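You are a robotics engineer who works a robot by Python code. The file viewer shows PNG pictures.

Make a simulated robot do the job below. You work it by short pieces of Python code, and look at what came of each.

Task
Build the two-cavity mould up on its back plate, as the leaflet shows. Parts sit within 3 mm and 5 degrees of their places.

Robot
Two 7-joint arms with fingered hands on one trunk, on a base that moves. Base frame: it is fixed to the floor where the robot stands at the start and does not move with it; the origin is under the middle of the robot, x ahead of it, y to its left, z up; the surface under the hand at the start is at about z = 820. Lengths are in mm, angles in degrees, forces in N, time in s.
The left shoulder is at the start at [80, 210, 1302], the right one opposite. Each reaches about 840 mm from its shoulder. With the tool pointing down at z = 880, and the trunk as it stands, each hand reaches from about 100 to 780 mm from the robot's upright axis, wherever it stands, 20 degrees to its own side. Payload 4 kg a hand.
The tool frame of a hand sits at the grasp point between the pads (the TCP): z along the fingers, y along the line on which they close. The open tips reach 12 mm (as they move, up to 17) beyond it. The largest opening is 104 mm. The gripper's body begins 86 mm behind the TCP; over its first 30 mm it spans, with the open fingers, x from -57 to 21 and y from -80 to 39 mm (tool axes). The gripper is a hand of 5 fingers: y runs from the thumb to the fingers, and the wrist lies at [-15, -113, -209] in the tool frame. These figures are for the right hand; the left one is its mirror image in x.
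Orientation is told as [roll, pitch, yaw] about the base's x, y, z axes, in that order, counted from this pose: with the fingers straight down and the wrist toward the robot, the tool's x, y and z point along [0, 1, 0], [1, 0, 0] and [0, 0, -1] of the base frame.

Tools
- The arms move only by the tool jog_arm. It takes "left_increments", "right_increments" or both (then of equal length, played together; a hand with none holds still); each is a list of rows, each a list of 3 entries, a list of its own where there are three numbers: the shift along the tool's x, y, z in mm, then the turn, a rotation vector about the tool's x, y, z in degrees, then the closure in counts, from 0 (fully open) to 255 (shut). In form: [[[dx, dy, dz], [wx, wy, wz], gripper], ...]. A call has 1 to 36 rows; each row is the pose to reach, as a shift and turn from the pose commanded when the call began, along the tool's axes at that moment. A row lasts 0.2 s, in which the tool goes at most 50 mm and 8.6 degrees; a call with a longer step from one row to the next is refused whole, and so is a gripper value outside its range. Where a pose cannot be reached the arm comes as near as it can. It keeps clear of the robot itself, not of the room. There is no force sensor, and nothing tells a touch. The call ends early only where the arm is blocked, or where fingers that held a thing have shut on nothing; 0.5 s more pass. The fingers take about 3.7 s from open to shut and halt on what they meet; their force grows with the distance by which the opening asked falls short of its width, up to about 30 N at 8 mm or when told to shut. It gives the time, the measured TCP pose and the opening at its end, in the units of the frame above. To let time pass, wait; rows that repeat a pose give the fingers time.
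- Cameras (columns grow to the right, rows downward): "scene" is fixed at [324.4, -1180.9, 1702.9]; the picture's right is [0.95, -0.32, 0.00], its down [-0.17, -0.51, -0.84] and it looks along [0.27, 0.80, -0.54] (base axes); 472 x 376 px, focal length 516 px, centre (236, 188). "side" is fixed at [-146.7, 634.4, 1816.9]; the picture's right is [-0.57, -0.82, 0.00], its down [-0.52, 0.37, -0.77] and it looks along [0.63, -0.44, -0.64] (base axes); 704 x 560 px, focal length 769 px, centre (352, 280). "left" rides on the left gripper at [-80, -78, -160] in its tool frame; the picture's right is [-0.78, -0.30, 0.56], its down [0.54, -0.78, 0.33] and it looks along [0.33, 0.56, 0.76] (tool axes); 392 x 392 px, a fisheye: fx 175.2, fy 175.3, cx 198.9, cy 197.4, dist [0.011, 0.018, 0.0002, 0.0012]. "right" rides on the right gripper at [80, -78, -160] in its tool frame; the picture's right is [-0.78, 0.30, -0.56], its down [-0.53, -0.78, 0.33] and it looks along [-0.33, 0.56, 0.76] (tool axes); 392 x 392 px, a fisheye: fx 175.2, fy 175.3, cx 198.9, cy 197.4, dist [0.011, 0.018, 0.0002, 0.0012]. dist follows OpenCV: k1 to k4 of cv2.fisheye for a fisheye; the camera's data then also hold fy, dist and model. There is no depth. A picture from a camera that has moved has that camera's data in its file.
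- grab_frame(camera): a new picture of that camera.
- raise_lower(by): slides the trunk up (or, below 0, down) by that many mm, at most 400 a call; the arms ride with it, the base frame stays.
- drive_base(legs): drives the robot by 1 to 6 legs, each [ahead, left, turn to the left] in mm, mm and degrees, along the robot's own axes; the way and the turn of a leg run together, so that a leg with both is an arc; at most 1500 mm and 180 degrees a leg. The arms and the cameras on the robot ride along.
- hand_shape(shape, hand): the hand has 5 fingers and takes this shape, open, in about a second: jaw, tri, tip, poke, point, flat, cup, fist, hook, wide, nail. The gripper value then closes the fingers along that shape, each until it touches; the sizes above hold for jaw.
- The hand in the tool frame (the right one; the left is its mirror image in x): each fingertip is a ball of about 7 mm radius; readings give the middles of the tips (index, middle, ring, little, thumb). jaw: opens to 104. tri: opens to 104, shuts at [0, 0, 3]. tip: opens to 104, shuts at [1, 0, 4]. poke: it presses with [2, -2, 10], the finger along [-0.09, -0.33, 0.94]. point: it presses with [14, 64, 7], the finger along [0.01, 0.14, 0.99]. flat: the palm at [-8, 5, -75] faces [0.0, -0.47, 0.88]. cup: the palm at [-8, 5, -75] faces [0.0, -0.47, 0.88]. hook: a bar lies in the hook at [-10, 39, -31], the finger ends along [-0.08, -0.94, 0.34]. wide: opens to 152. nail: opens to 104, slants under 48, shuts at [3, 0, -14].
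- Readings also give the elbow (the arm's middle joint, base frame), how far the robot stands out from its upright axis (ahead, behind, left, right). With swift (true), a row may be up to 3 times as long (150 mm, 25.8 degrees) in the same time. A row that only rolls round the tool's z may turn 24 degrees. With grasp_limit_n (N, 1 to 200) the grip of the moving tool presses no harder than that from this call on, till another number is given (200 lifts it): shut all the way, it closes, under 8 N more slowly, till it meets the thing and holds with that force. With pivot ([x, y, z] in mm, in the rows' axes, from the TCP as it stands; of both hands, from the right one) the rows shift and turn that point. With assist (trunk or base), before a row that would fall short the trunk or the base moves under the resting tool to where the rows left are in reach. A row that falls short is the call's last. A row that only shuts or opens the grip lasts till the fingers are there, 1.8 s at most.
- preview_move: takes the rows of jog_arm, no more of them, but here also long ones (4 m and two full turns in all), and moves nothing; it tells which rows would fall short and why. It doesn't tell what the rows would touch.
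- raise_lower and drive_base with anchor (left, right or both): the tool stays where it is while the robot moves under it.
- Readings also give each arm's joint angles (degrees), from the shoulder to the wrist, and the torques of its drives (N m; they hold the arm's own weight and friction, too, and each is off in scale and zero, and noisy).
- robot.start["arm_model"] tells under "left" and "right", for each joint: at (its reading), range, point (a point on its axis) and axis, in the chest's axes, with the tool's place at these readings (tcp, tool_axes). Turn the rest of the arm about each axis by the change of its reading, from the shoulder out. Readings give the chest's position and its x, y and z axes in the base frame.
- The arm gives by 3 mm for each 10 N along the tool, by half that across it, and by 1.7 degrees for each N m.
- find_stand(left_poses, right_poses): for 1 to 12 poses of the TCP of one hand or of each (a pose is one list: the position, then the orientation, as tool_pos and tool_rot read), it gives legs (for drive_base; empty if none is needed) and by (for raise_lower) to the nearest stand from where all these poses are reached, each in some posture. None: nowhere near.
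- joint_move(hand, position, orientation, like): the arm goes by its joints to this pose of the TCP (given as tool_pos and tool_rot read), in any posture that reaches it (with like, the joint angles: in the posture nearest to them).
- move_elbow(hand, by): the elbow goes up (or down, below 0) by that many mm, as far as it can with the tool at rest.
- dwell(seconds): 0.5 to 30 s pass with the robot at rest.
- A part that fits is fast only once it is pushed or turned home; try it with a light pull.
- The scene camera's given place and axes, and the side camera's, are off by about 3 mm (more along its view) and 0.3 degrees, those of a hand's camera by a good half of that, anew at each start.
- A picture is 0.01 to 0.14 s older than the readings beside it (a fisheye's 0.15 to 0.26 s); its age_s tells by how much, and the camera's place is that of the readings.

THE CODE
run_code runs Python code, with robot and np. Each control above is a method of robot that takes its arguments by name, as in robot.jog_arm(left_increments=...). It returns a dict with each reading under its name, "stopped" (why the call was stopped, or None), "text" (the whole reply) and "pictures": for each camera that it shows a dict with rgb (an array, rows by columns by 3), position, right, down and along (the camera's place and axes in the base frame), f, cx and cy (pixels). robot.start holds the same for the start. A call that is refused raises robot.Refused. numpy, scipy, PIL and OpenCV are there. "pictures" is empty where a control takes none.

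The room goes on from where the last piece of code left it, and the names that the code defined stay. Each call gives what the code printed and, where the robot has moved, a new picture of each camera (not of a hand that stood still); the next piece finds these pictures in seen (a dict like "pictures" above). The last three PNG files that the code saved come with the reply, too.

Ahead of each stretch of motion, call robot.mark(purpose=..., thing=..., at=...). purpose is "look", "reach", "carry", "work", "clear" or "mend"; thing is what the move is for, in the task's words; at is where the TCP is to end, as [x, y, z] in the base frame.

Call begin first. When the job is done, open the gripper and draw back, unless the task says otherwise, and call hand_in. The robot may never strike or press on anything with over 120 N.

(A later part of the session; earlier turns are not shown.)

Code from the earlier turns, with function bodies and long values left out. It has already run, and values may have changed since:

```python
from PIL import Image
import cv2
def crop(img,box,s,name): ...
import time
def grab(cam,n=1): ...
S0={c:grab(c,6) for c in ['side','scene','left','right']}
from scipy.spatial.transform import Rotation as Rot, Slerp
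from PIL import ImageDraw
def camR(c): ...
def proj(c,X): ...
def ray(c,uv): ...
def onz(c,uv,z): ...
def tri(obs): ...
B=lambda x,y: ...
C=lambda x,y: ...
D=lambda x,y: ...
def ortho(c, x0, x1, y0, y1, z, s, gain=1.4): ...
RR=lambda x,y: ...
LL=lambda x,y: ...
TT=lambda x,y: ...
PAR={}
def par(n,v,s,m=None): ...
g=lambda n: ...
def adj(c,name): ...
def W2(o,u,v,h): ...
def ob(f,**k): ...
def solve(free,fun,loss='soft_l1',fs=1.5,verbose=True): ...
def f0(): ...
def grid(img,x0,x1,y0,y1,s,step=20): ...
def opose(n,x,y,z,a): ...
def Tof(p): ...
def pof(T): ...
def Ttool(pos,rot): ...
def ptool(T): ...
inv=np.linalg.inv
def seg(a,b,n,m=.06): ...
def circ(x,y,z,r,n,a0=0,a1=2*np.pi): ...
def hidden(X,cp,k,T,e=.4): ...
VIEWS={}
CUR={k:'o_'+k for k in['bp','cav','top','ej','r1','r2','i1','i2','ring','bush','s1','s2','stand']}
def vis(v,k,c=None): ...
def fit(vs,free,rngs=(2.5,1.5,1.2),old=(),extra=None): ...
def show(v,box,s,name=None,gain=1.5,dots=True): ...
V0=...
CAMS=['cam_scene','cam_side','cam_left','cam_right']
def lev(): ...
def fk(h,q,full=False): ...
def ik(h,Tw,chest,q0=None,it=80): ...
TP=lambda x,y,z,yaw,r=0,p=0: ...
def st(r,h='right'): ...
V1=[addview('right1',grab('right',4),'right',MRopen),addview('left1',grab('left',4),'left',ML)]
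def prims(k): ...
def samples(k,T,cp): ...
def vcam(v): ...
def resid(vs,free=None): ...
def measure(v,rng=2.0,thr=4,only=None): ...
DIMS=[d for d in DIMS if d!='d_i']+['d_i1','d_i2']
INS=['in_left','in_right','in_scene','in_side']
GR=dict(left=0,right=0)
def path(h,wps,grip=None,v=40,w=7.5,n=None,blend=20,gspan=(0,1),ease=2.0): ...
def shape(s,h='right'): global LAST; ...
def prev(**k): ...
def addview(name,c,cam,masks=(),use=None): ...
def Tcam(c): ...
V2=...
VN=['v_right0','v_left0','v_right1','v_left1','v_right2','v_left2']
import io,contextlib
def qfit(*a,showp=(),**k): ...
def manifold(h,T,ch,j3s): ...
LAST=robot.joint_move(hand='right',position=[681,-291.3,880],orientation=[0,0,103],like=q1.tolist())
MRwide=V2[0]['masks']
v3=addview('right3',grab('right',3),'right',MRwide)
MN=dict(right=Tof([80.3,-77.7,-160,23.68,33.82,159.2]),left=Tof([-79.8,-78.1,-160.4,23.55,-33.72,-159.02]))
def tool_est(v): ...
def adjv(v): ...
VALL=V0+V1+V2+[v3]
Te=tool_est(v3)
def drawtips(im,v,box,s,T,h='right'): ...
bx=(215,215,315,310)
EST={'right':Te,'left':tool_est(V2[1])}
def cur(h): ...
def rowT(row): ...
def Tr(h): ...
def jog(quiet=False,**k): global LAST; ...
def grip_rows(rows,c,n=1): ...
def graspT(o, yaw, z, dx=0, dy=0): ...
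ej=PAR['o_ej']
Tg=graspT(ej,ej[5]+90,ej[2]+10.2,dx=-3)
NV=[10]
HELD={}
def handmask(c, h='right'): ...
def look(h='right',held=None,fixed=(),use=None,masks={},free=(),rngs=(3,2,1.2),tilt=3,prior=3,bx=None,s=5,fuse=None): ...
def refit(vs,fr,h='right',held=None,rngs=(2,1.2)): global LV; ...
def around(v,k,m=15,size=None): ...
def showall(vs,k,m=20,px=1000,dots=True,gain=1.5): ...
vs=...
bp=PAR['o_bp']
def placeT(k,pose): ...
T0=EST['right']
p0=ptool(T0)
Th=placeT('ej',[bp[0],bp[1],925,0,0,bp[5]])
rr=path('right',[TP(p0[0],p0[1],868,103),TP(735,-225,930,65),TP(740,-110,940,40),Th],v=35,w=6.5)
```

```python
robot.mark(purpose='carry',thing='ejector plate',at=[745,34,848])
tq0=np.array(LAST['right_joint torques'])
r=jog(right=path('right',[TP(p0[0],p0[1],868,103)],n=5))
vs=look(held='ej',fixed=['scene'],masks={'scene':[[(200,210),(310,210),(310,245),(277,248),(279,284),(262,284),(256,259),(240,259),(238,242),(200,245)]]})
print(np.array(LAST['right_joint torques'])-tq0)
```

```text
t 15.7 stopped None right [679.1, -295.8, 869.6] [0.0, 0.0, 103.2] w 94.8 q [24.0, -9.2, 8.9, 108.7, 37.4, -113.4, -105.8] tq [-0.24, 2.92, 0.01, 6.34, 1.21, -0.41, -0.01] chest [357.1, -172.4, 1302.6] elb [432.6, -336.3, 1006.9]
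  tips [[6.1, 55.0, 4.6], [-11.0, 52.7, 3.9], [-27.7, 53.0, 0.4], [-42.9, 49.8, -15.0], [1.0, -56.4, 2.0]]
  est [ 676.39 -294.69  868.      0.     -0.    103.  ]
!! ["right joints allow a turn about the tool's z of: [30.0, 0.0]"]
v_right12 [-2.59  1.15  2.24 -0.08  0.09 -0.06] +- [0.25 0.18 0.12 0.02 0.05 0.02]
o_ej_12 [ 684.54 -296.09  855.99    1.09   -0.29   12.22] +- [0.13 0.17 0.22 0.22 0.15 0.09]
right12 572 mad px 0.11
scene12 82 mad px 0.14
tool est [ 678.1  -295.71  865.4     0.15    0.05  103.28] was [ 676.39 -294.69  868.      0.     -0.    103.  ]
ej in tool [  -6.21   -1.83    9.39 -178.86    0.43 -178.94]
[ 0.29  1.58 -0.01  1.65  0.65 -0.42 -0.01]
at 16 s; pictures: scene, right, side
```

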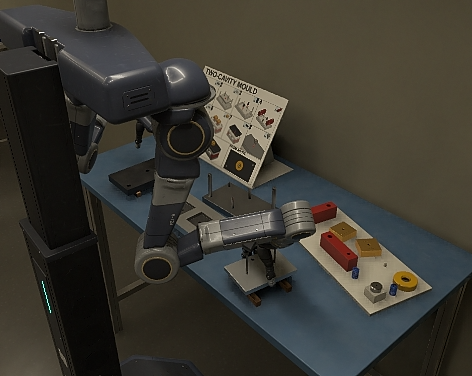

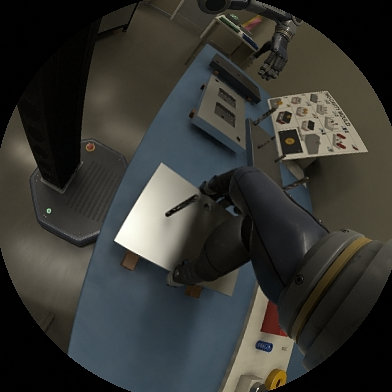

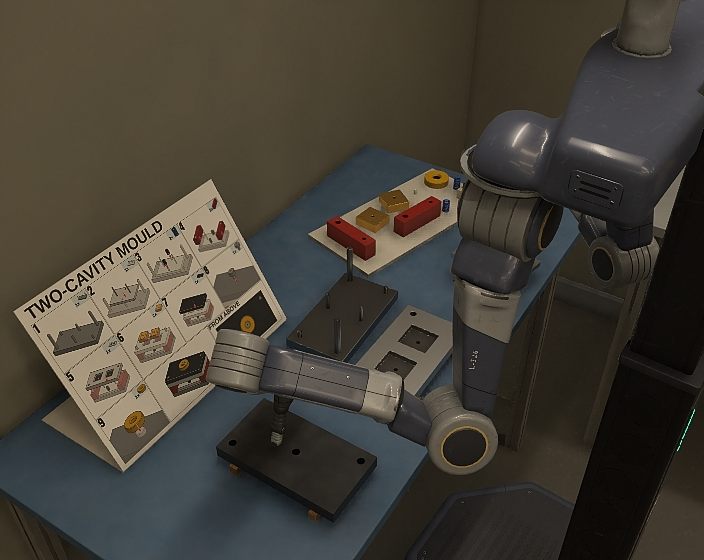

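```python
Th=placeT('ej',[bp[0],bp[1],928,0,0,bp[5]]); Th2=placeT('ej',[bp[0],bp[1],886,0,0,bp[5]])
r=jog(right=path('right',[TP(735,-225,925,67),TP(738,-100,942,38),Th,Th2],v=35,w=6.5))
vs=look(held='ej',rngs=(5,3,2,1.2))
showall(vs,'ej',60)
```

```text
t 20.3 stopped None right [748.6, 35.5, 899.3] [0.5, 0.9, 26.6] w 94.7 q [-14.5, 20.1, -38.5, 89.4, -12.9, -79.3, 46.4] tq [-0.07, 10.44, 1.53, 7.78, -0.98, 0.95, -0.01] chest [357.2, -171.8, 1301.5] elb [582.3, -306.5, 1013.1]
  tips [[6.1, 55.0, 4.6], [-11.0, 52.7, 3.9], [-26.6, 53.1, 0.1], [-42.9, 49.8, -15.0], [1.0, -56.4, 2.0]]
  est [746.87  34.83 895.41   0.46   1.13  26.79]
!! ["right joints allow a turn about the tool's z of: [140.0, -200.0]"]
v_right13 [-1.19 -0.38  2.72 -0.08  0.1  -0.  ] +- [0.24 0.3  0.25 0.07 0.07 0.04]
o_ej_13 [749.6   29.38 886.05   0.71  -0.33 -63.27] +- [0.2  0.13 0.39 0.49 0.32 0.1 ]
right13 267 mad px 0.15
tool est [748.18  35.87 896.93   0.75   0.98  26.77] was [746.87  34.83 895.41   0.46   1.13  26.79]
ej in tool [  -6.58   -1.46   10.82 -178.31    1.08 -179.96]
at 20 s; pictures: scene, right, side, a.png
```

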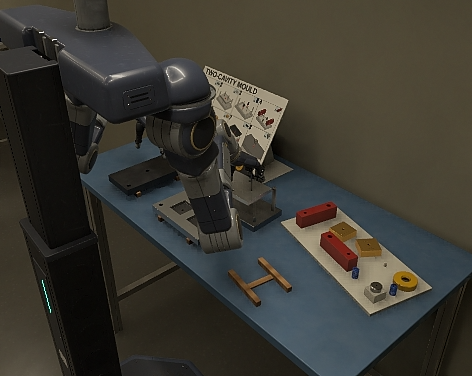

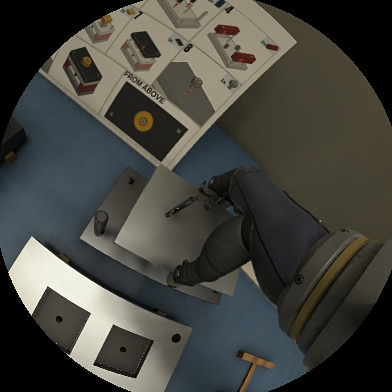

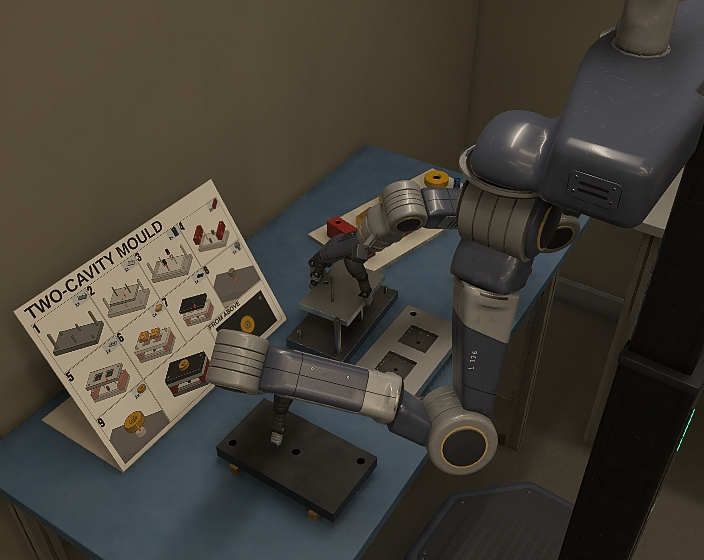

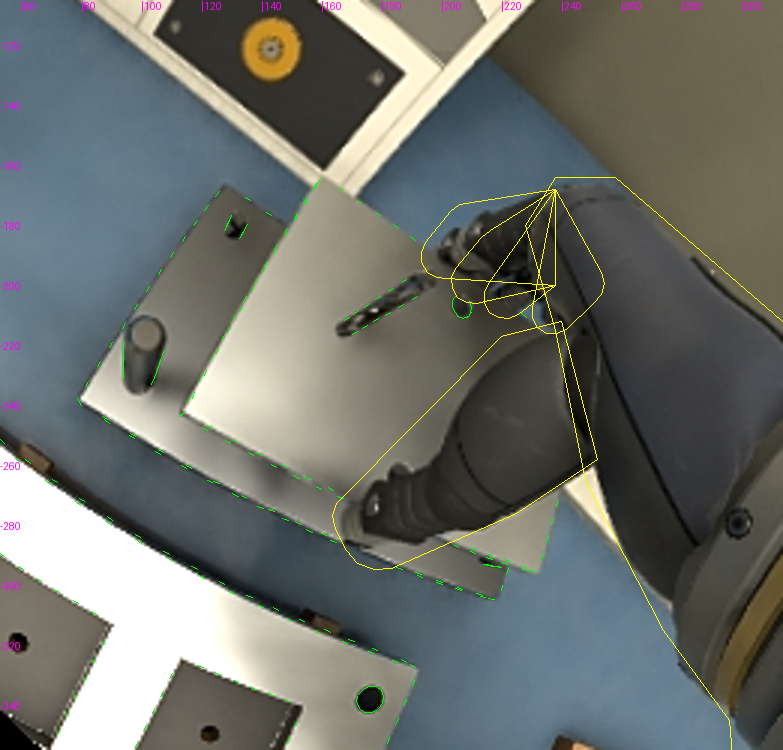

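```python
def armmask(cam):
    c=adj(S0[cam],cam); polys=[]
    def ball(X,r):
        dv=X-c['position']; dv/=np.linalg.norm(dv); a=np.cross(dv,[0,0,1.]); a/=np.linalg.norm(a); b=np.cross(dv,a); an=np.linspace(0,2*np.pi,14)[:,None]
        return proj(c,X+r*(a*np.cos(an)+b*np.sin(an)))
    def cap(*a): polys.append(cv2.convexHull(np.vstack([ball(np.array(X,float),r) for X,r in a]).astype(np.float32))[:,0].tolist())
    chs=Tof([*LAST['chest position'],0,0,LAST['robot x, y, heading'][2]])
    for h in GR:
        sx=1 if h=='right' else -1; T=EST[h]; Wt=lambda x,y,z:(T@[sx*x,y,z,1])[:3]
        _,p,_=fk(h,LAST[h+'_joint angles'],True); p=p@chs[:3,:3].T+chs[:3,3]
        cap((p[1],70),(p[3],58)); cap((p[3],45),(p[5],50)); cap((p[5],42),(Wt(-15,-35,-108),36)); cap((Wt(-15,-30,-100),30),(Wt(8,28,-68),15),(Wt(-42,28,-72),15)); cap((Wt(80,-80,-165),24))
        tips=np.array(LAST[h+'_fingertips'])*[sx,1,1]
        for tp in tips[:4]: cap((Wt(*tp),9),(Wt(*(tp+[0,12,-20])),10),(Wt(tp[0],30,-66),11))
        cap((Wt(*tips[4]),10),(Wt(*(tips[4]+[0,-6,-16])),12),(Wt(0,-32,-80),20))
    return polys
def addfixed(cams,use):
    vs,fr,h,held=LV
    vs=vs[:1]+[addview('%s%d'%(f,NV[0]),grab(f,3),f,armmask(f),use) for f in cams]
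    return refit(vs,fr,h,held)
def rel(k,o='bp'): p=pof(inv(Tof(PAR[CUR[o]]))@Tof(PAR[CUR[k]])); print(k,'rel',o,p); return p
def combo(vs,k,m=20,px=700,name='a.png',**kw):
    ims=[]
    for v in vs:
        b=around(v,k,m*(2 if v['cam'] in GR else 1)); ims.append(show(v,b,max(2,px//max(b[2]-b[0],b[3]-b[1])),**kw))
    o=Image.new('RGB',(sum(i.width for i in ims),max(i.height for i in ims))); x=0
    for i in ims: o.paste(i,(x,0)); x+=i.width
    o.save(name)
vs=addfixed(['side','scene'],['ej','bp']); rel('ej')
VALL+=vs; VN+=LV[1]
BASE=['o_'+k for k in CUR]
qfit(vs,CAMS+INS+DIMS+BASE+VN,rngs=(1.2,),old=VALL[:-3],extra=lev,showp=['cam_r','in_r','o_bp','o_ej','d_ej','d_bp','h_']); rel('ej')
vs=refit(vs,*LV[1:],rngs=(1.2,)); rel('ej')
combo(vs,'ej',18,620)
show(vs[0],(30,0,300,175),5,'b.png',dots=False)
```

```text
v_right13 [-1.28 -0.62  2.51 -0.07  0.05  0.01] +- [0.22 0.24 0.19 0.06 0.06 0.04]
o_ej_13 [749.27  29.42 886.94   0.17  -0.18 -63.41] +- [0.13 0.1  0.15 0.18 0.12 0.08]
right13 266 mad px 0.15
side13 166 mad px 0.19
scene13 113 mad px 0.16
tool est [748.19  35.99 897.22   0.69   0.97  26.75] was [748.18  35.87 896.93   0.75   0.98  26.77]
ej in tool [  -6.47   -1.82   10.23 -178.86    0.87 -179.84]
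ej rel bp [-0.25  1.73 68.66  0.17 -0.18  0.86]
cam_right [ 2.16  0.98  1.05 -0.23 -0.05  0.11] +- [0.67 0.62 0.95 0.1  0.08 0.07]
in_right [ 0.29  0.19 -0.07 -0.06] +- [0.1  0.19 0.28 0.06]
d_bp [110.    59.84  18.6 ] +- [0.18 0.11 0.18]
d_ej [73.65 50.09 11.36] +- [0.13 0.1  0.17]
h_big [6.14] +- [0.05]
h_mid [4.5] +- [0.07]
h_dow [4.12] +- [0.1]
h_ep [3.1] +- [0.12]
h_c [6.23] +- [0.12]
o_bp [747.47  28.37 818.33   0.    -0.   -64.26] +- [0.6  0.59 0.89 0.01 0.01 0.07]
o_ej [ 681.52 -292.16  834.05    0.      0.     12.91] +- [0.61 0.63 0.88 0.01 0.01 0.09]
o_ej_13 [748.95  29.37 887.14   0.17  -0.19 -63.41] +- [0.6  0.59 0.88 0.19 0.13 0.1 ]
ej rel bp [-0.25  1.77 68.81  0.16 -0.19  0.86]
v_right13 [-0.99 -0.33  1.75 -0.04  0.04  0.03] +- [0.22 0.23 0.19 0.06 0.06 0.04]
o_ej_13 [748.93  29.37 887.14   0.12  -0.18 -63.4 ] +- [0.12 0.1  0.15 0.18 0.12 0.08]
right13 266 mad px 0.12
side13 166 mad px 0.15
scene13 113 mad px 0.11
tool est [747.72  35.52 897.87   0.67   0.99  26.75] was [748.19  35.99 897.22   0.69   0.97  26.75]
ej in tool [  -6.16   -1.51   10.68 -178.89    0.85 -179.85]
ej rel bp [-0.27  1.75 68.81  0.11 -0.18  0.86]
at 20 s; pictures: a.png, b.png
```

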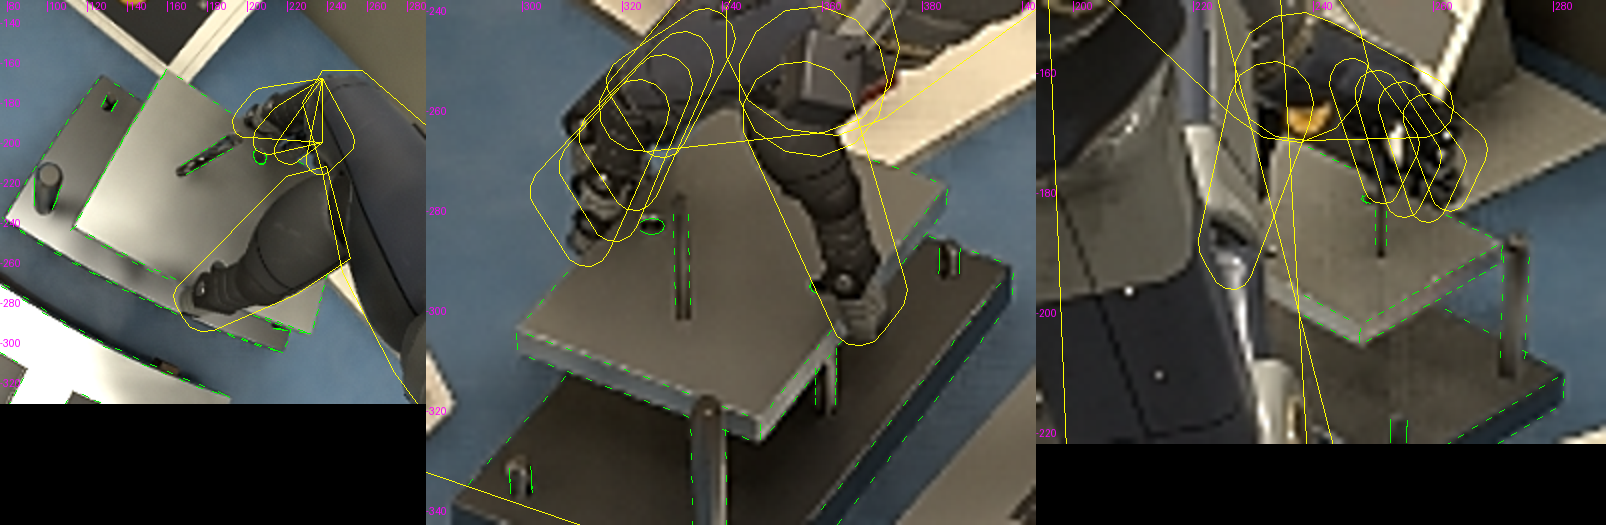

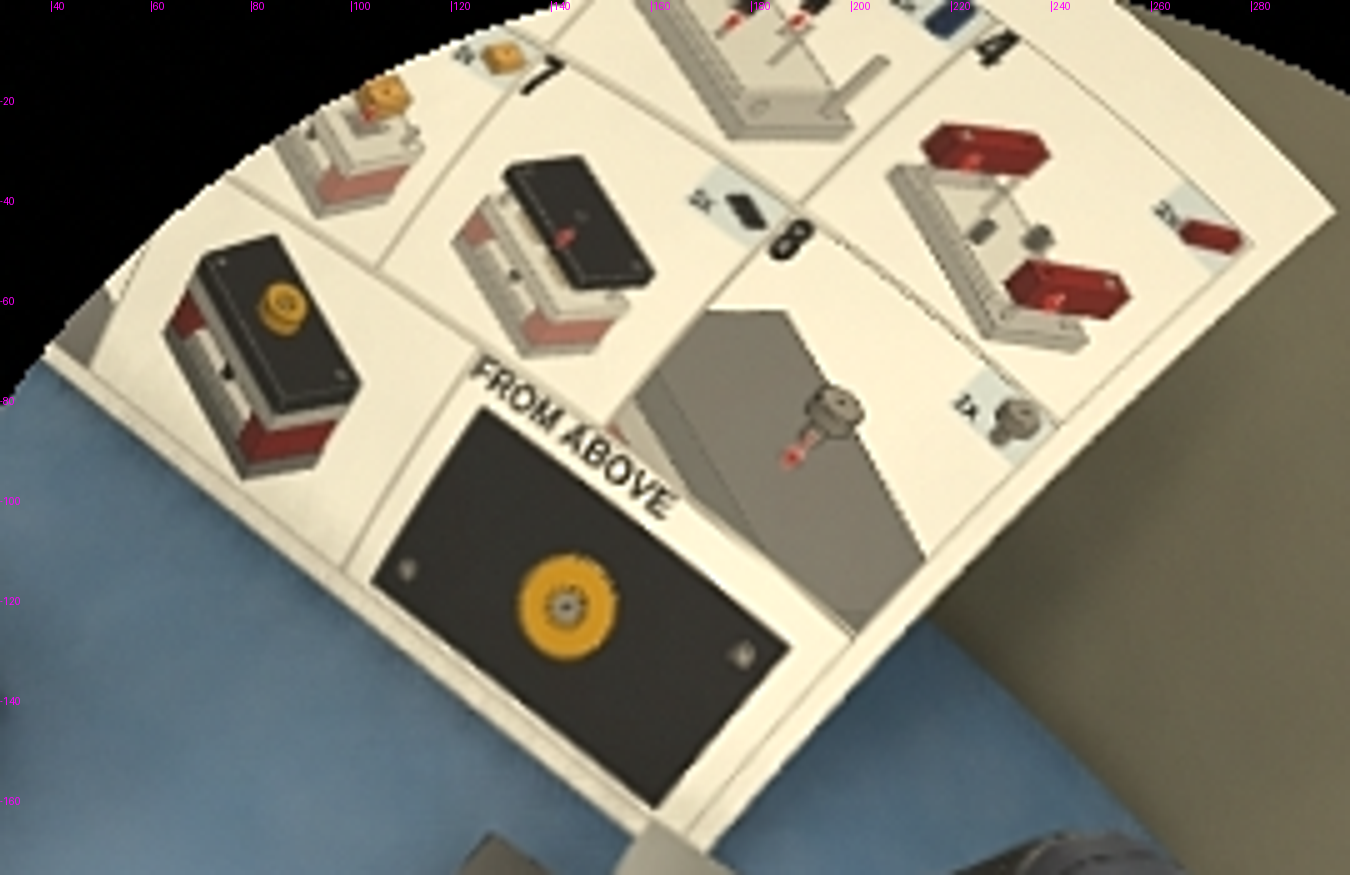

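```python
def relT(k,p,o='bp'): return Tof(PAR[CUR[o]])@Tof(p)@inv(HELD[k])
def chk(k,h='right',cams=('side','scene'),use=None,rngs=(3,2,1.2),free=(),pic=False,tilt=3,o='bp'):
    f=io.StringIO()
    with contextlib.redirect_stdout(f):
        vs=look(h,held=k,fixed=cams,masks={c:armmask(c) for c in cams},rngs=rngs,fuse=use or [k,'bp'],free=free,tilt=tilt)
    print('\n'.join(l for l in f.getvalue().split('\n') if l and not l.startswith('v_')))
    if k: rel(k,o)
    if pic: combo(vs,k or free[0],18,620)
    return vs
r=jog(right=path('right',[relT('ej',[0,0,57.5,0,0,0])],n=4))
vs=chk('ej')
```

```text
t 21.3 stopped None right [747.8, 34.0, 889.2] [0.6, 1.1, 25.7] w 94.7 q [-14.8, 19.6, -38.5, 87.9, -13.8, -78.1, 48.0] tq [0.01, 10.22, 1.19, 7.57, -1.08, 1.04, 0.02] chest [357.2, -171.7, 1301.5] elb [577.5, -308.9, 1015.3]
  tips [[6.1, 55.0, 4.6], [-11.0, 52.7, 3.9], [-26.6, 53.1, 0.1], [-42.9, 49.8, -15.0], [1.0, -56.4, 2.0]]
  est [746.39  34.52 886.57   0.85   1.1   25.89]
!! ["right joints allow a turn about the tool's z of: [130.0, -180.0]"]
o_ej_14 [748.94  28.01 877.56   0.42  -0.64 -64.65] +- [0.13 0.1  0.15 0.19 0.13 0.08]
right14 252 mad px 0.19
side14 156 mad px 0.14
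scene14 109 mad px 0.11
tool est [747.4   34.29 889.36   0.53   1.44  25.73] was [746.39  34.52 886.57   0.85   1.1   25.89]
ej in tool [  -6.43   -1.05   11.77 -178.13    1.16 -179.61]
ej rel bp [ 0.96  1.17 59.23  0.42 -0.64 -0.39]
at 21 s; pictures: scene, right, side
```

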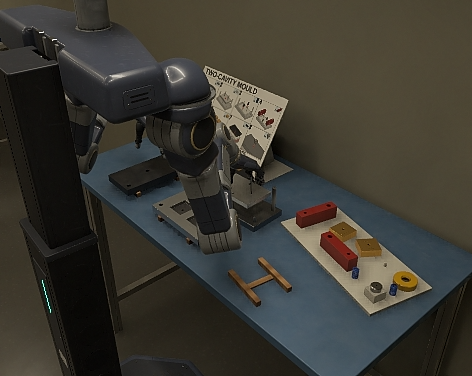

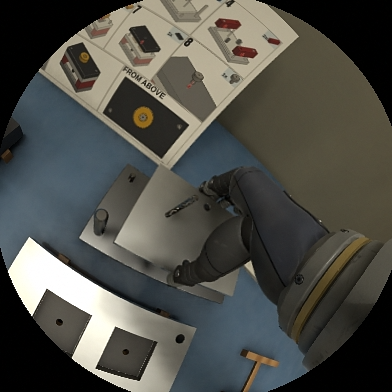

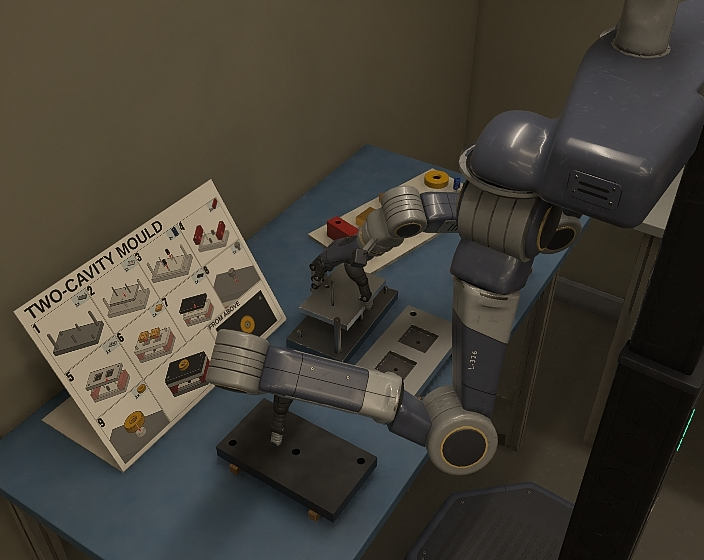

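```python
vs=refit(*LV,rngs=(1.5,1.2,1.0)); rel('ej')
ims=[Image.fromarray(np.clip(VIEWS[n]['c']['f32']*1.3,0,255).astype(np.uint8)).crop((100,150,250,310)).resize((525,560),Image.BICUBIC) for n in['right12','right13','right14']]
o=Image.new('RGB',(1575,560))
for i,m in enumerate(ims): o.paste(m,(525*i,0))
o.save('a.png')
show(vs[0],(0,140,260,392),5,'b.png')
```

```text
v_right14 [ 1.06 -1.54  1.32  0.07 -0.04  0.16] +- [0.27 0.24 0.19 0.06 0.07 0.04]
o_ej_14 [748.9   27.97 877.55   0.41  -0.69 -64.65] +- [0.13 0.1  0.15 0.19 0.13 0.08]
right14 251 mad px 0.18
side14 155 mad px 0.13
scene14 108 mad px 0.1
tool est [747.4   34.26 889.3    0.43   1.39  25.73] was [747.4   34.29 889.36   0.53   1.44  25.73]
ej in tool [  -6.41   -1.1    11.73 -178.19    1.12 -179.6 ]
ej rel bp [ 0.99  1.11 59.22  0.41 -0.69 -0.39]
at 21 s; pictures: a.png, b.png
```

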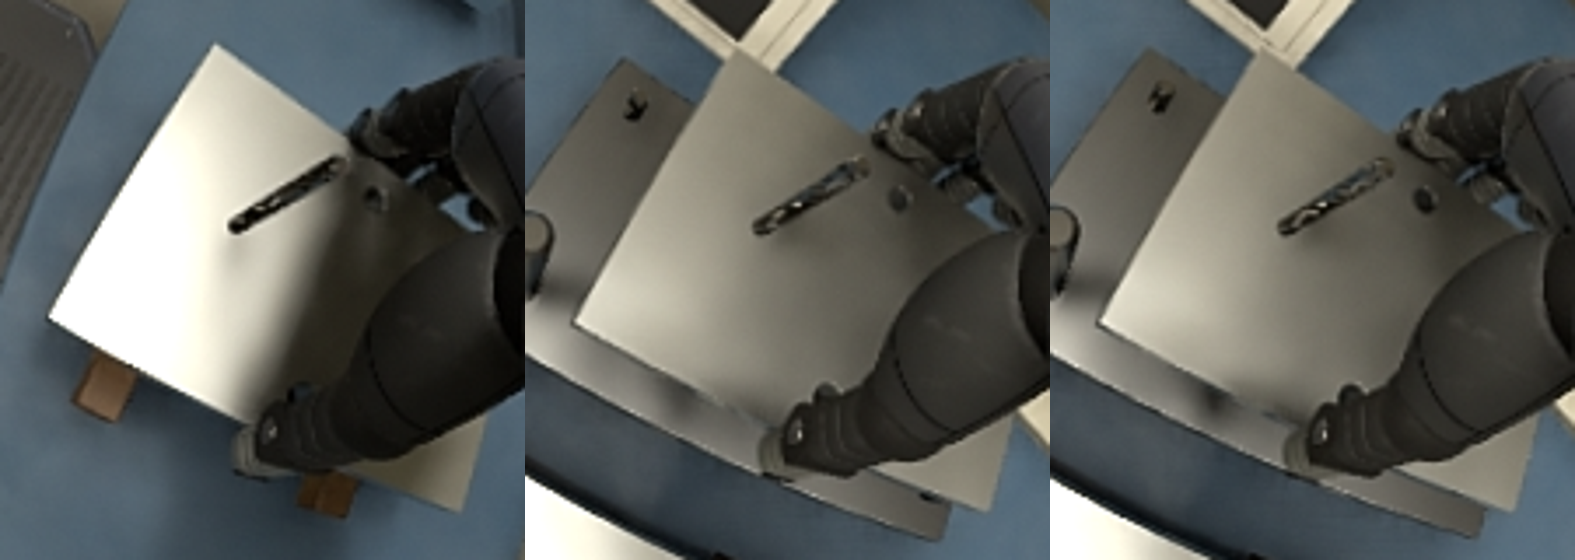

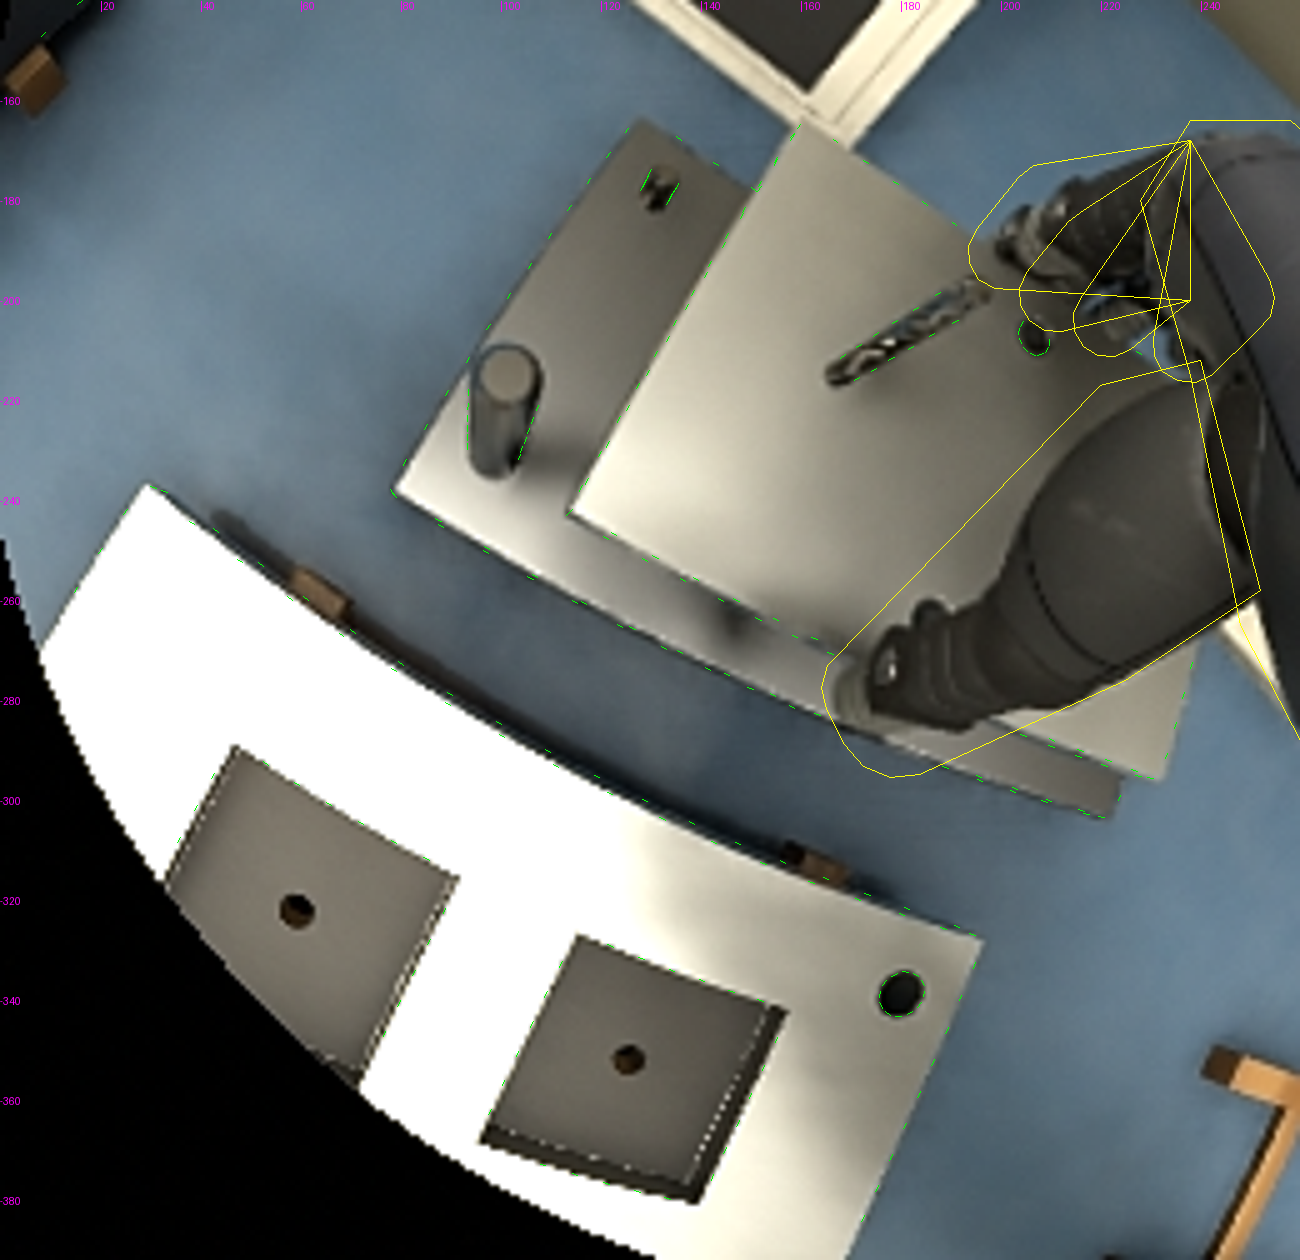

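```python
c13=vcam(VIEWS['right13']); csd=vcam(VIEWS['side0']); csc=vcam(VIEWS['scene0'])
E=lambda x,y:(30+x/5,y/5); A_=lambda x,y:(x/4,170+y/4); F_=lambda x,y:(165+x/8,55+y/8)
cr=[tri([(c13,E(*a)),(csd,A_(*b)),(csc,F_(*c))]) for a,b,c in[((371,581),(935,762),(467,900)),((655,809),(1111,601),(669,1018)),((791,648),(1046,479),(729,864)),((484,406),(861,632),(527,750))]]
print(cr); cr=np.array([c[0] for c in cr]); ctr=cr.mean(0); ex=cr[1]-cr[0]+cr[2]-cr[3]; ey=cr[3]-cr[0]+cr[2]-cr[1]; a,b=np.linalg.norm(ex)/4,np.linalg.norm(ey)/4
ex/=np.linalg.norm(ex); ez=np.cross(ex,ey); ez/=np.linalg.norm(ez); T=np.eye(4); T[:3,:3]=np.c_[ex,np.cross(ez,ex),ez]; T[:3,3]=ctr
par('o_leaf',pof(T),[5,5,5,3,3,3]); par('d_leaf',[a,b,a*29/110],3); CUR['leaf']='o_leaf'
cor=(inv(T)@np.r_[tri([(c13,E(1337,212)),(csd,A_(846,36)),(csc,F_(992,362))])[0],1]); print(a,b,cor)
par('d_leaf2',[cor[0]-210,cor[1]-149,210,149],4); par('h_pt',5,1)
_prims1=prims
def prims(k):
    if k=='leaf': d=PAR['d_leaf']; e=PAR['d_leaf2']; return [('rect',(0,0,0,d[0],d[1])),('hole',(0,0,0,d[2])),('rect',(e[0],e[1],0,e[2],e[3]))]
    o=_prims1(k)
    if k=='bp': o=o+[('hole',(s*g('pu'),s*g('pv'),PAR['d_bp'][2]+PAR['d_pil'][1],g('h_pt'))) for s in(1,-1)]
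    return o
import types
_samples1=samples
def samples(k,T,cp):
    if k!='leaf': return _samples1(k,T,cp)
    out=[]
    for ty,d in prims(k):
        if ty=='hole': out.append(circ(*d,20))
        else:
            x,y,z,a,b=d; c=[(x+a,y+b,z),(x-a,y+b,z),(x-a,y-b,z),(x+a,y-b,z)]
            for i in range(4):
                if a<100 or i!=2: out.append(seg(c[i],c[(i+1)%4],16 if a<100 else 24,.08))
    X=np.vstack([o[0] for o in out]); Tn=np.vstack([o[1] for o in out]); return X@T[:3,:3].T+T[:3,3],Tn@T[:3,:3].T
_measure1=measure
def measure(v,rng=2.0,thr=4,only=None):
    _measure1(v,rng,thr,only); c=vcam(v)
    for k,(idx,m,n,w) in list(v['meas'].items()):
        if prims(k)[0][0]!='box': continue
        T=Tof(PAR[v['objs'][k]]); X,_=samples(k,T,c['position']); X=X[idx]; Lc=(X-T[:3,3])@T[:3,:3]; d=prims(k)[0][1]; cl=(inv(T)@np.r_[c['position'],1])[:3]; w=w.copy()
        for ax in(0,1):
            for sg in(1,-1):
                on=np.abs(Lc[:,ax]-sg*d[ax])<1e-6; top=on&(np.abs(Lc[:,2]-d[2])<1e-6); bot=on&(np.abs(Lc[:,2])<1e-6)
                if sg*cl[ax]<d[ax]: w[bot]=0; continue
                wd=np.abs(((proj(c,X+np.where(top,-1,1)[:,None]*T[:3,2]*d[2])-proj(c,X))*n).sum(1))
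                w[(top|bot)&(wd<2.2)&(wd>.4)]*=.25
        if k=='bp' and v['cam'] not in GR: w[Lc[:,2]>d[2]+PAR['d_pil'][1]-.01]=0
        v['meas'][k]=(idx,m,n,w)
VALL+=vs; VN+=LV[1]
for v in VALL:
    v['objs']['leaf']='o_leaf'; v['cache']={}
    if v['cam']=='left': v['masks']=v['masks']+[[(0,230),(70,225),(135,162),(165,162),(150,260),(100,392),(0,392)]]
DIMS+=['d_leaf','d_leaf2','h_pt']; BASE.append('o_leaf')
t=time.time()
qfit(VALL,CAMS+INS+DIMS+BASE+VN,rngs=(2,1.2,1.2),extra=lev,showp=['cam_r','in_r','o_bp','o_ej_','d_','h_','right']); print(time.time()-t)
for n in(13,14): print(pof(inv(tool_est(VIEWS['right%d'%n]))@Tof(PAR['o_ej_%d'%n])))
vs=refit(vs,*LV[1:],rngs=(1.2,)); rel('ej')
```

```text
[(array([763.22, 256.54, 833.24]), [0.13, 0.15, 0.09]), (array([809.7 , 138.94, 833.48]), [0.58, 0.54, 0.46]), (array([839.91, 150.82, 893.13]), [0.26, 0.15, 0.1]), (array([795.12, 268.41, 893.14]), [0.55, 0.5, 0.2])]
63.07045550121722 34.200516190209605 [ 84.99 254.68  -5.48   1.  ]
cam_right [ 2.39  0.92  1.43 -0.27 -0.05  0.13] +- [0.63 0.59 0.88 0.08 0.07 0.06]
in_right [ 0.25  0.15 -0.05 -0.13] +- [0.09 0.17 0.22 0.05]
d_bp [109.88  59.93  18.58] +- [0.17 0.1  0.16]
d_cav [109.97  59.96  19.74] +- [0.17 0.1  0.13]
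d_top [110.19  60.11  21.95] +- [0.17 0.12 0.17]
d_ej [73.77 50.08 11.35] +- [0.12 0.09 0.15]
d_r [59.99 15.01 39.39] +- [0.12 0.06 0.13]
d_stand [18.03 17.92 23.73] +- [0.14 0.12 0.16]
d_pil [ 6.04 79.21] +- [0.05 0.22]
d_mid [ 3.83 36.  ] +- [0.08 2.  ]
d_dow [ 3.9  14.01] +- [0.06 2.  ]
d_ep [ 2.67 56.45] +- [0.05 2.  ]
d_ring [29.19 14.75 10.  ] +- [0.11 0.21 2.  ]
d_bush [13.68 10.77  6.   18.  ] +- [0.11 0.32 2.   2.  ]
d_s [ 7.89 24.91] +- [0.08 0.24]
h_big [6.18] +- [0.05]
h_mid [4.49] +- [0.06]
h_dow [4.12] +- [0.1]
h_ep [3.03] +- [0.13]
h_c [6.24] +- [0.12]
d_pk [26.64 28.2 ] +- [0.07 0.07]
d_i1 [27.12 25.99 19.93] +- [0.14 0.14 0.2 ]
d_i2 [27.08 25.97 20.18] +- [0.14 0.12 0.2 ]
d_leaf [63.49 34.76 15.24] +- [0.11 0.07 0.08]
d_leaf2 [-126.05  106.12  210.38  149.46] +- [0.21 2.83 0.3  2.83]
h_pt [5.41] +- [0.07]
o_bp [747.53  28.41 818.3    0.    -0.   -64.23] +- [0.55 0.54 0.84 0.01 0.01 0.06]
o_ej_13 [748.76  29.56 887.16   0.    -0.04 -63.38] +- [0.57 0.55 0.83 0.19 0.13 0.12]
o_ej_14 [749.11  28.13 877.59   0.56  -0.64 -64.71] +- [0.57 0.55 0.83 0.19 0.13 0.11]
right0 935 mad px 0.1
right1 661 mad px 0.12
right2 933 mad px 0.1
right3 755 mad px 0.1
right13 388 mad px 0.09
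right14 373 mad px 0.1
35.397658586502075
[  -6.13   -1.29   10.3  -178.97    0.66 -179.88]
[  -6.74   -0.5    12.37 -178.23    1.19 -179.52]
v_right14 [ 1.13 -1.04  0.34 -0.12 -0.04  0.04] +- [0.18 0.15 0.11 0.03 0.05 0.02]
o_ej_14 [749.07  28.18 877.62   0.57  -0.6  -64.7 ] +- [0.14 0.1  0.15 0.19 0.13 0.09]
right14 373 mad px 0.1
side14 168 mad px 0.1
scene14 120 mad px 0.1
tool est [746.92  34.44 890.     0.56   1.21  25.75] was [747.4   34.26 889.3    0.43   1.39  25.73]
ej in tool [  -6.7    -0.52   12.32 -178.22    1.15 -179.54]
ej rel bp [ 0.88  1.3  59.32  0.57 -0.6  -0.47]
at 21 s; pictures: none, as the robot has not moved
```

```python
def shift(a,b,box):
    A=cv2.cvtColor(a['f32'],cv2.COLOR_RGB2GRAY); Bm=cv2.cvtColor(b['f32'],cv2.COLOR_RGB2GRAY)
    M=np.float32([[1,0,box[0]],[0,1,box[1]]]); cc,M=cv2.findTransformECC(A[box[1]:box[3],box[0]:box[2]].copy(),Bm,M,cv2.MOTION_TRANSLATION,(3,50,1e-5),None,1); return (M[:,2]-box[:2]).round(2),round(cc,2)
a,b=VIEWS['right13']['c'],VIEWS['right14']['c']
for nm,bx in dict(pinbase=(158,207,176,222),corner=(109,236,120,247),corner2=(226,288,238,300),hole=(202,202,212,213),thumb=(170,262,198,286),hand=(235,160,275,185)).items(): print(nm,shift(a,b,bx))
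n=grab('right',3); print('new grab',shift(b,n,(100,90,200,160)),shift(b,n,(158,207,176,222)),n['age_s'],n['position'],b['position'])
```

```text
pinbase (array([0.01, 0.02]), 0.96)
corner (array([ 0.03, -0.04]), 0.99)
corner2 (array([-0.03,  0.14]), 0.99)
hole (array([0.24, 0.21]), 0.95)
thumb (array([0.02, 0.01]), 0.99)
hand (array([ 0.14, -0.04]), 0.96)
new grab (array([ 0., -0.]), 1.0) (array([0., 0.]), 1.0) 0.23 [ 644.4   72.9 1051.7] [ 644.4   72.9 1051.7]
at 21 s; pictures: none, as the robot has not moved
```

```python
def dwell(s=.5):
    global LAST
    LAST=robot.dwell(seconds=s)
dwell(); st(LAST)
vs=chk('ej'); print(shift(b,vs[0]['c'],(100,90,200,160)))
```

```text
t 21.8 stopped None right [747.3, 34.8, 889.3] [0.7, 1.1, 25.7] w 95.0 q [-14.7, 19.4, -38.5, 88.0, -13.8, -78.0, 48.0] tq [-0.19, 10.56, 1.25, 7.76, -1.01, 0.99, 0.02] chest [357.1, -171.8, 1301.5] elb [579.3, -312.0, 1014.8]
  tips [[5.8, 53.8, 4.1], [-10.8, 52.2, 5.1], [-28.3, 51.3, 0.8], [-42.9, 49.8, -15.0], [0.3, -59.0, 1.9]]
o_ej_15 [747.6   27.69 876.35  -0.49   0.14 -64.76] +- [0.16 0.11 0.15 0.17 0.12 0.1 ]
right15 363 mad px 0.1
side15 179 mad px 0.11
scene15 127 mad px 0.1
tool est [746.96  34.08 887.28   0.57   1.17  25.68] was [746.92  34.44 890.     0.56   1.21  25.75]
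ej in tool [  -6.14   -1.97   10.91 -179.32    0.43 -179.56]
ej rel bp [ 0.67 -0.24 58.04 -0.49  0.14 -0.53]
(array([ 0.41, -1.23]), 0.99)
at 22 s; pictures: scene, side
```

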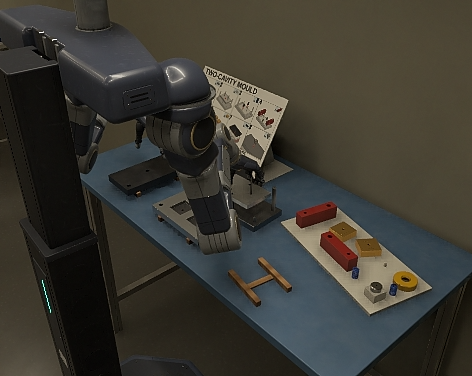

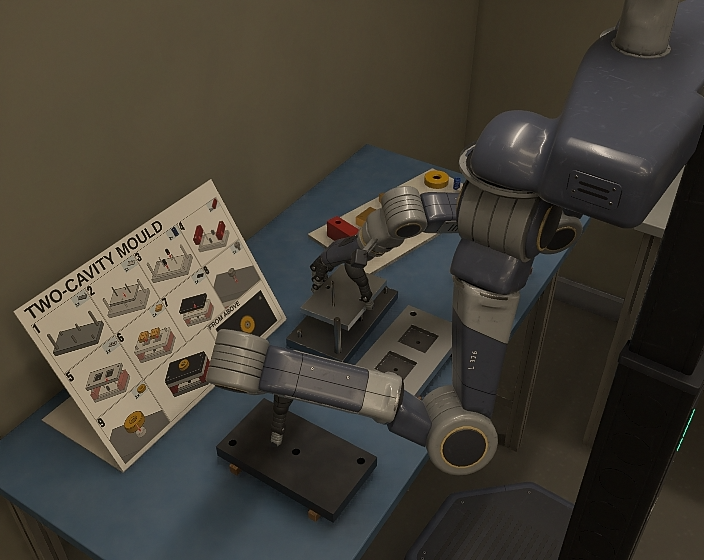

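```python
VALL=[v for v in VALL if v['name'] not in('side13','scene13','side14','scene14')]+vs; VN+=LV[1]
def hold(rows,n=2): return rows+[rows[-1]]*n
r=jog(right=hold(path('right',[relT('ej',[0.1,0,55.5,0,0,-.1]),relT('ej',[0.1,0,49,0,0,-.1])],n=5,blend=2)))
vs=chk('ej',pic=True)
```

```text
t 23.3 stopped None right [747.4, 35.4, 880.1] [0.6, 0.7, 26.0] w 94.9 q [-14.6, 18.8, -38.7, 86.8, -14.5, -76.1, 48.2] tq [-0.19, 10.53, 1.26, 8.07, -1.03, 0.97, -0.02] chest [357.1, -171.8, 1301.5] elb [574.6, -313.8, 1013.4]
  tips [[5.8, 53.8, 4.1], [-9.9, 52.2, 5.7], [-28.3, 51.3, 0.8], [-42.9, 49.8, -15.0], [-1.9, -57.2, 1.5]]
  est [746.78  34.68 878.24   0.43   0.68  26.1 ]
!! ["right joints allow a turn about the tool's z of: [130.0, -180.0]"]
o_ej_16 [747.71  28.13 867.54  -0.5    0.27 -64.2 ] +- [0.16 0.11 0.15 0.18 0.13 0.1 ]
right16 356 mad px 0.1
side16 167 mad px 0.12
scene16 126 mad px 0.1
tool est [747.63  34.98 878.61   0.5    0.83  26.01] was [746.78  34.68 878.24   0.43   0.68  26.1 ]
ej in tool [  -6.29   -2.77   11.05 -179.67    0.22 -179.8 ]
ej rel bp [ 0.33  0.05 49.24 -0.5   0.27  0.04]
at 23 s; pictures: scene, right, side, a.png
```

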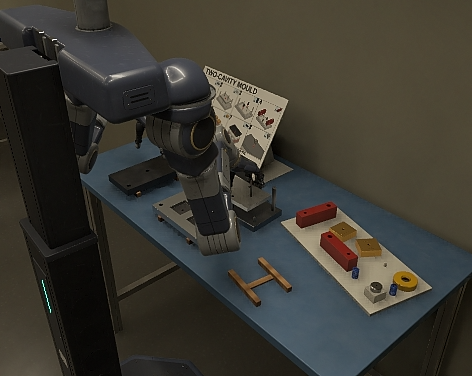

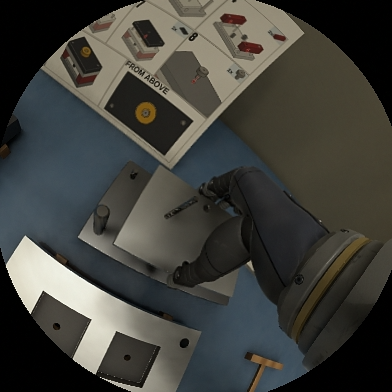

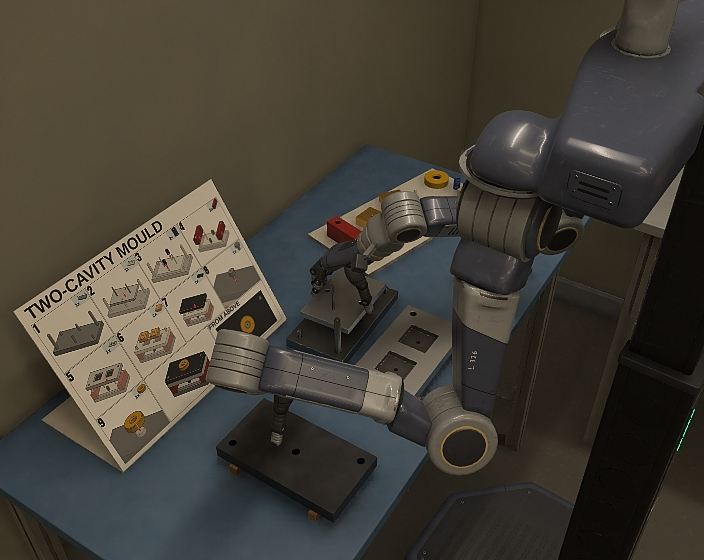

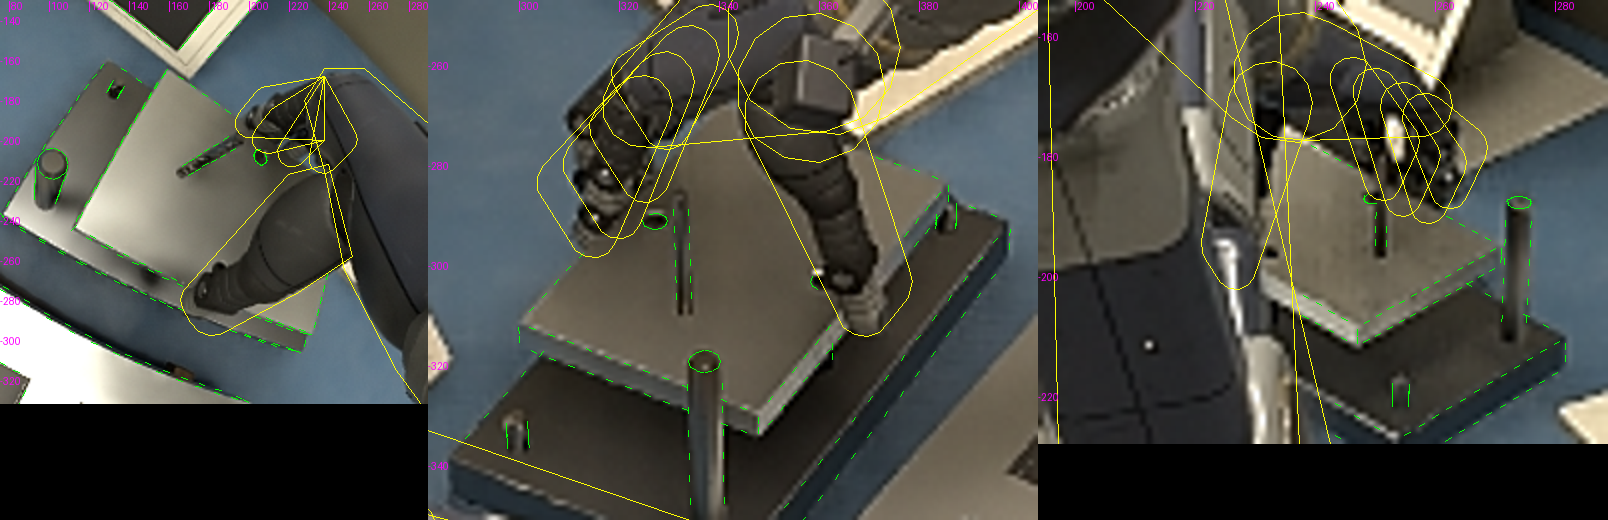

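```python
VALL+=vs; VN+=LV[1]
def up(T,dz): T=T.copy(); T[2,3]+=dz; return T
r=jog(right=hold(path('right',[up(EST['right'],-29.4)],n=7),1))
robot.mark(purpose='clear',thing='ejector plate',at=up(EST['right'],95)[:3,3].round().tolist())
r=jog(right=grip_rows([],60,2))
vs=chk(None,free=['ej'],use=['ej','bp']) if not PAR[CUR['ej']].__setitem__(2,PAR['o_bp'][2]+18.6) else None
rel('ej'); combo(vs,'ej',18,620,dots=False)
```

```text
t 25.0 stopped None right [747.5, 34.7, 853.3] [0.7, 0.4, 26.1] w 94.6 q [-14.5, 17.1, -38.9, 83.1, -16.2, -70.9, 49.8] tq [0.44, 7.34, 1.01, 5.54, -0.78, 0.06, -0.03] chest [356.5, -170.9, 1302.2] elb [568.7, -313.1, 1010.2]
  tips [[4.7, 54.2, 4.3], [-11.1, 51.8, 5.1], [-28.3, 51.3, 0.8], [-42.9, 49.8, -15.0], [0.1, -57.7, 2.1]]
  est [747.63  34.98 849.21   0.5    0.83  26.01]
!! ["right joints allow a turn about the tool's z of: [120.0, -160.0]"]
t 26.8 stopped None right [747.7, 34.1, 851.6] [0.5, 0.8, 25.9] w 117.0 q [-14.5, 17.2, -38.8, 82.8, -15.9, -71.0, 49.8] tq [-0.29, 8.41, 0.83, 6.12, -0.7, 0.58, -0.03] chest [356.6, -171.2, 1302.1] elb [565.2, -312.6, 1009.2]
  tips [[5.5, 64.6, -0.8], [-10.4, 65.0, 0.0], [-28.3, 65.9, -3.5], [-43.0, 62.9, -23.3], [-0.1, -66.2, -2.6]]
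  est [747.63  34.98 849.21   0.5    0.83  26.01]
!! ["right joints allow a turn about the tool's z of: [120.0, -160.0]"]
o_ej_17 [747.78  28.05 837.5    0.09  -0.14 -64.4 ] +- [0.15 0.1  0.16 0.16 0.13 0.09]
right17 380 mad px 0.11
side17 193 mad px 0.11
scene17 138 mad px 0.1
tool est [747.33  34.35 850.32   0.49   0.78  26.03] was [747.63  34.98 849.21   0.5    0.83  26.01]
ej rel bp [ 0.43  0.07 19.2   0.09 -0.14 -0.16]
at 27 s; pictures: scene, right, side, a.png
```

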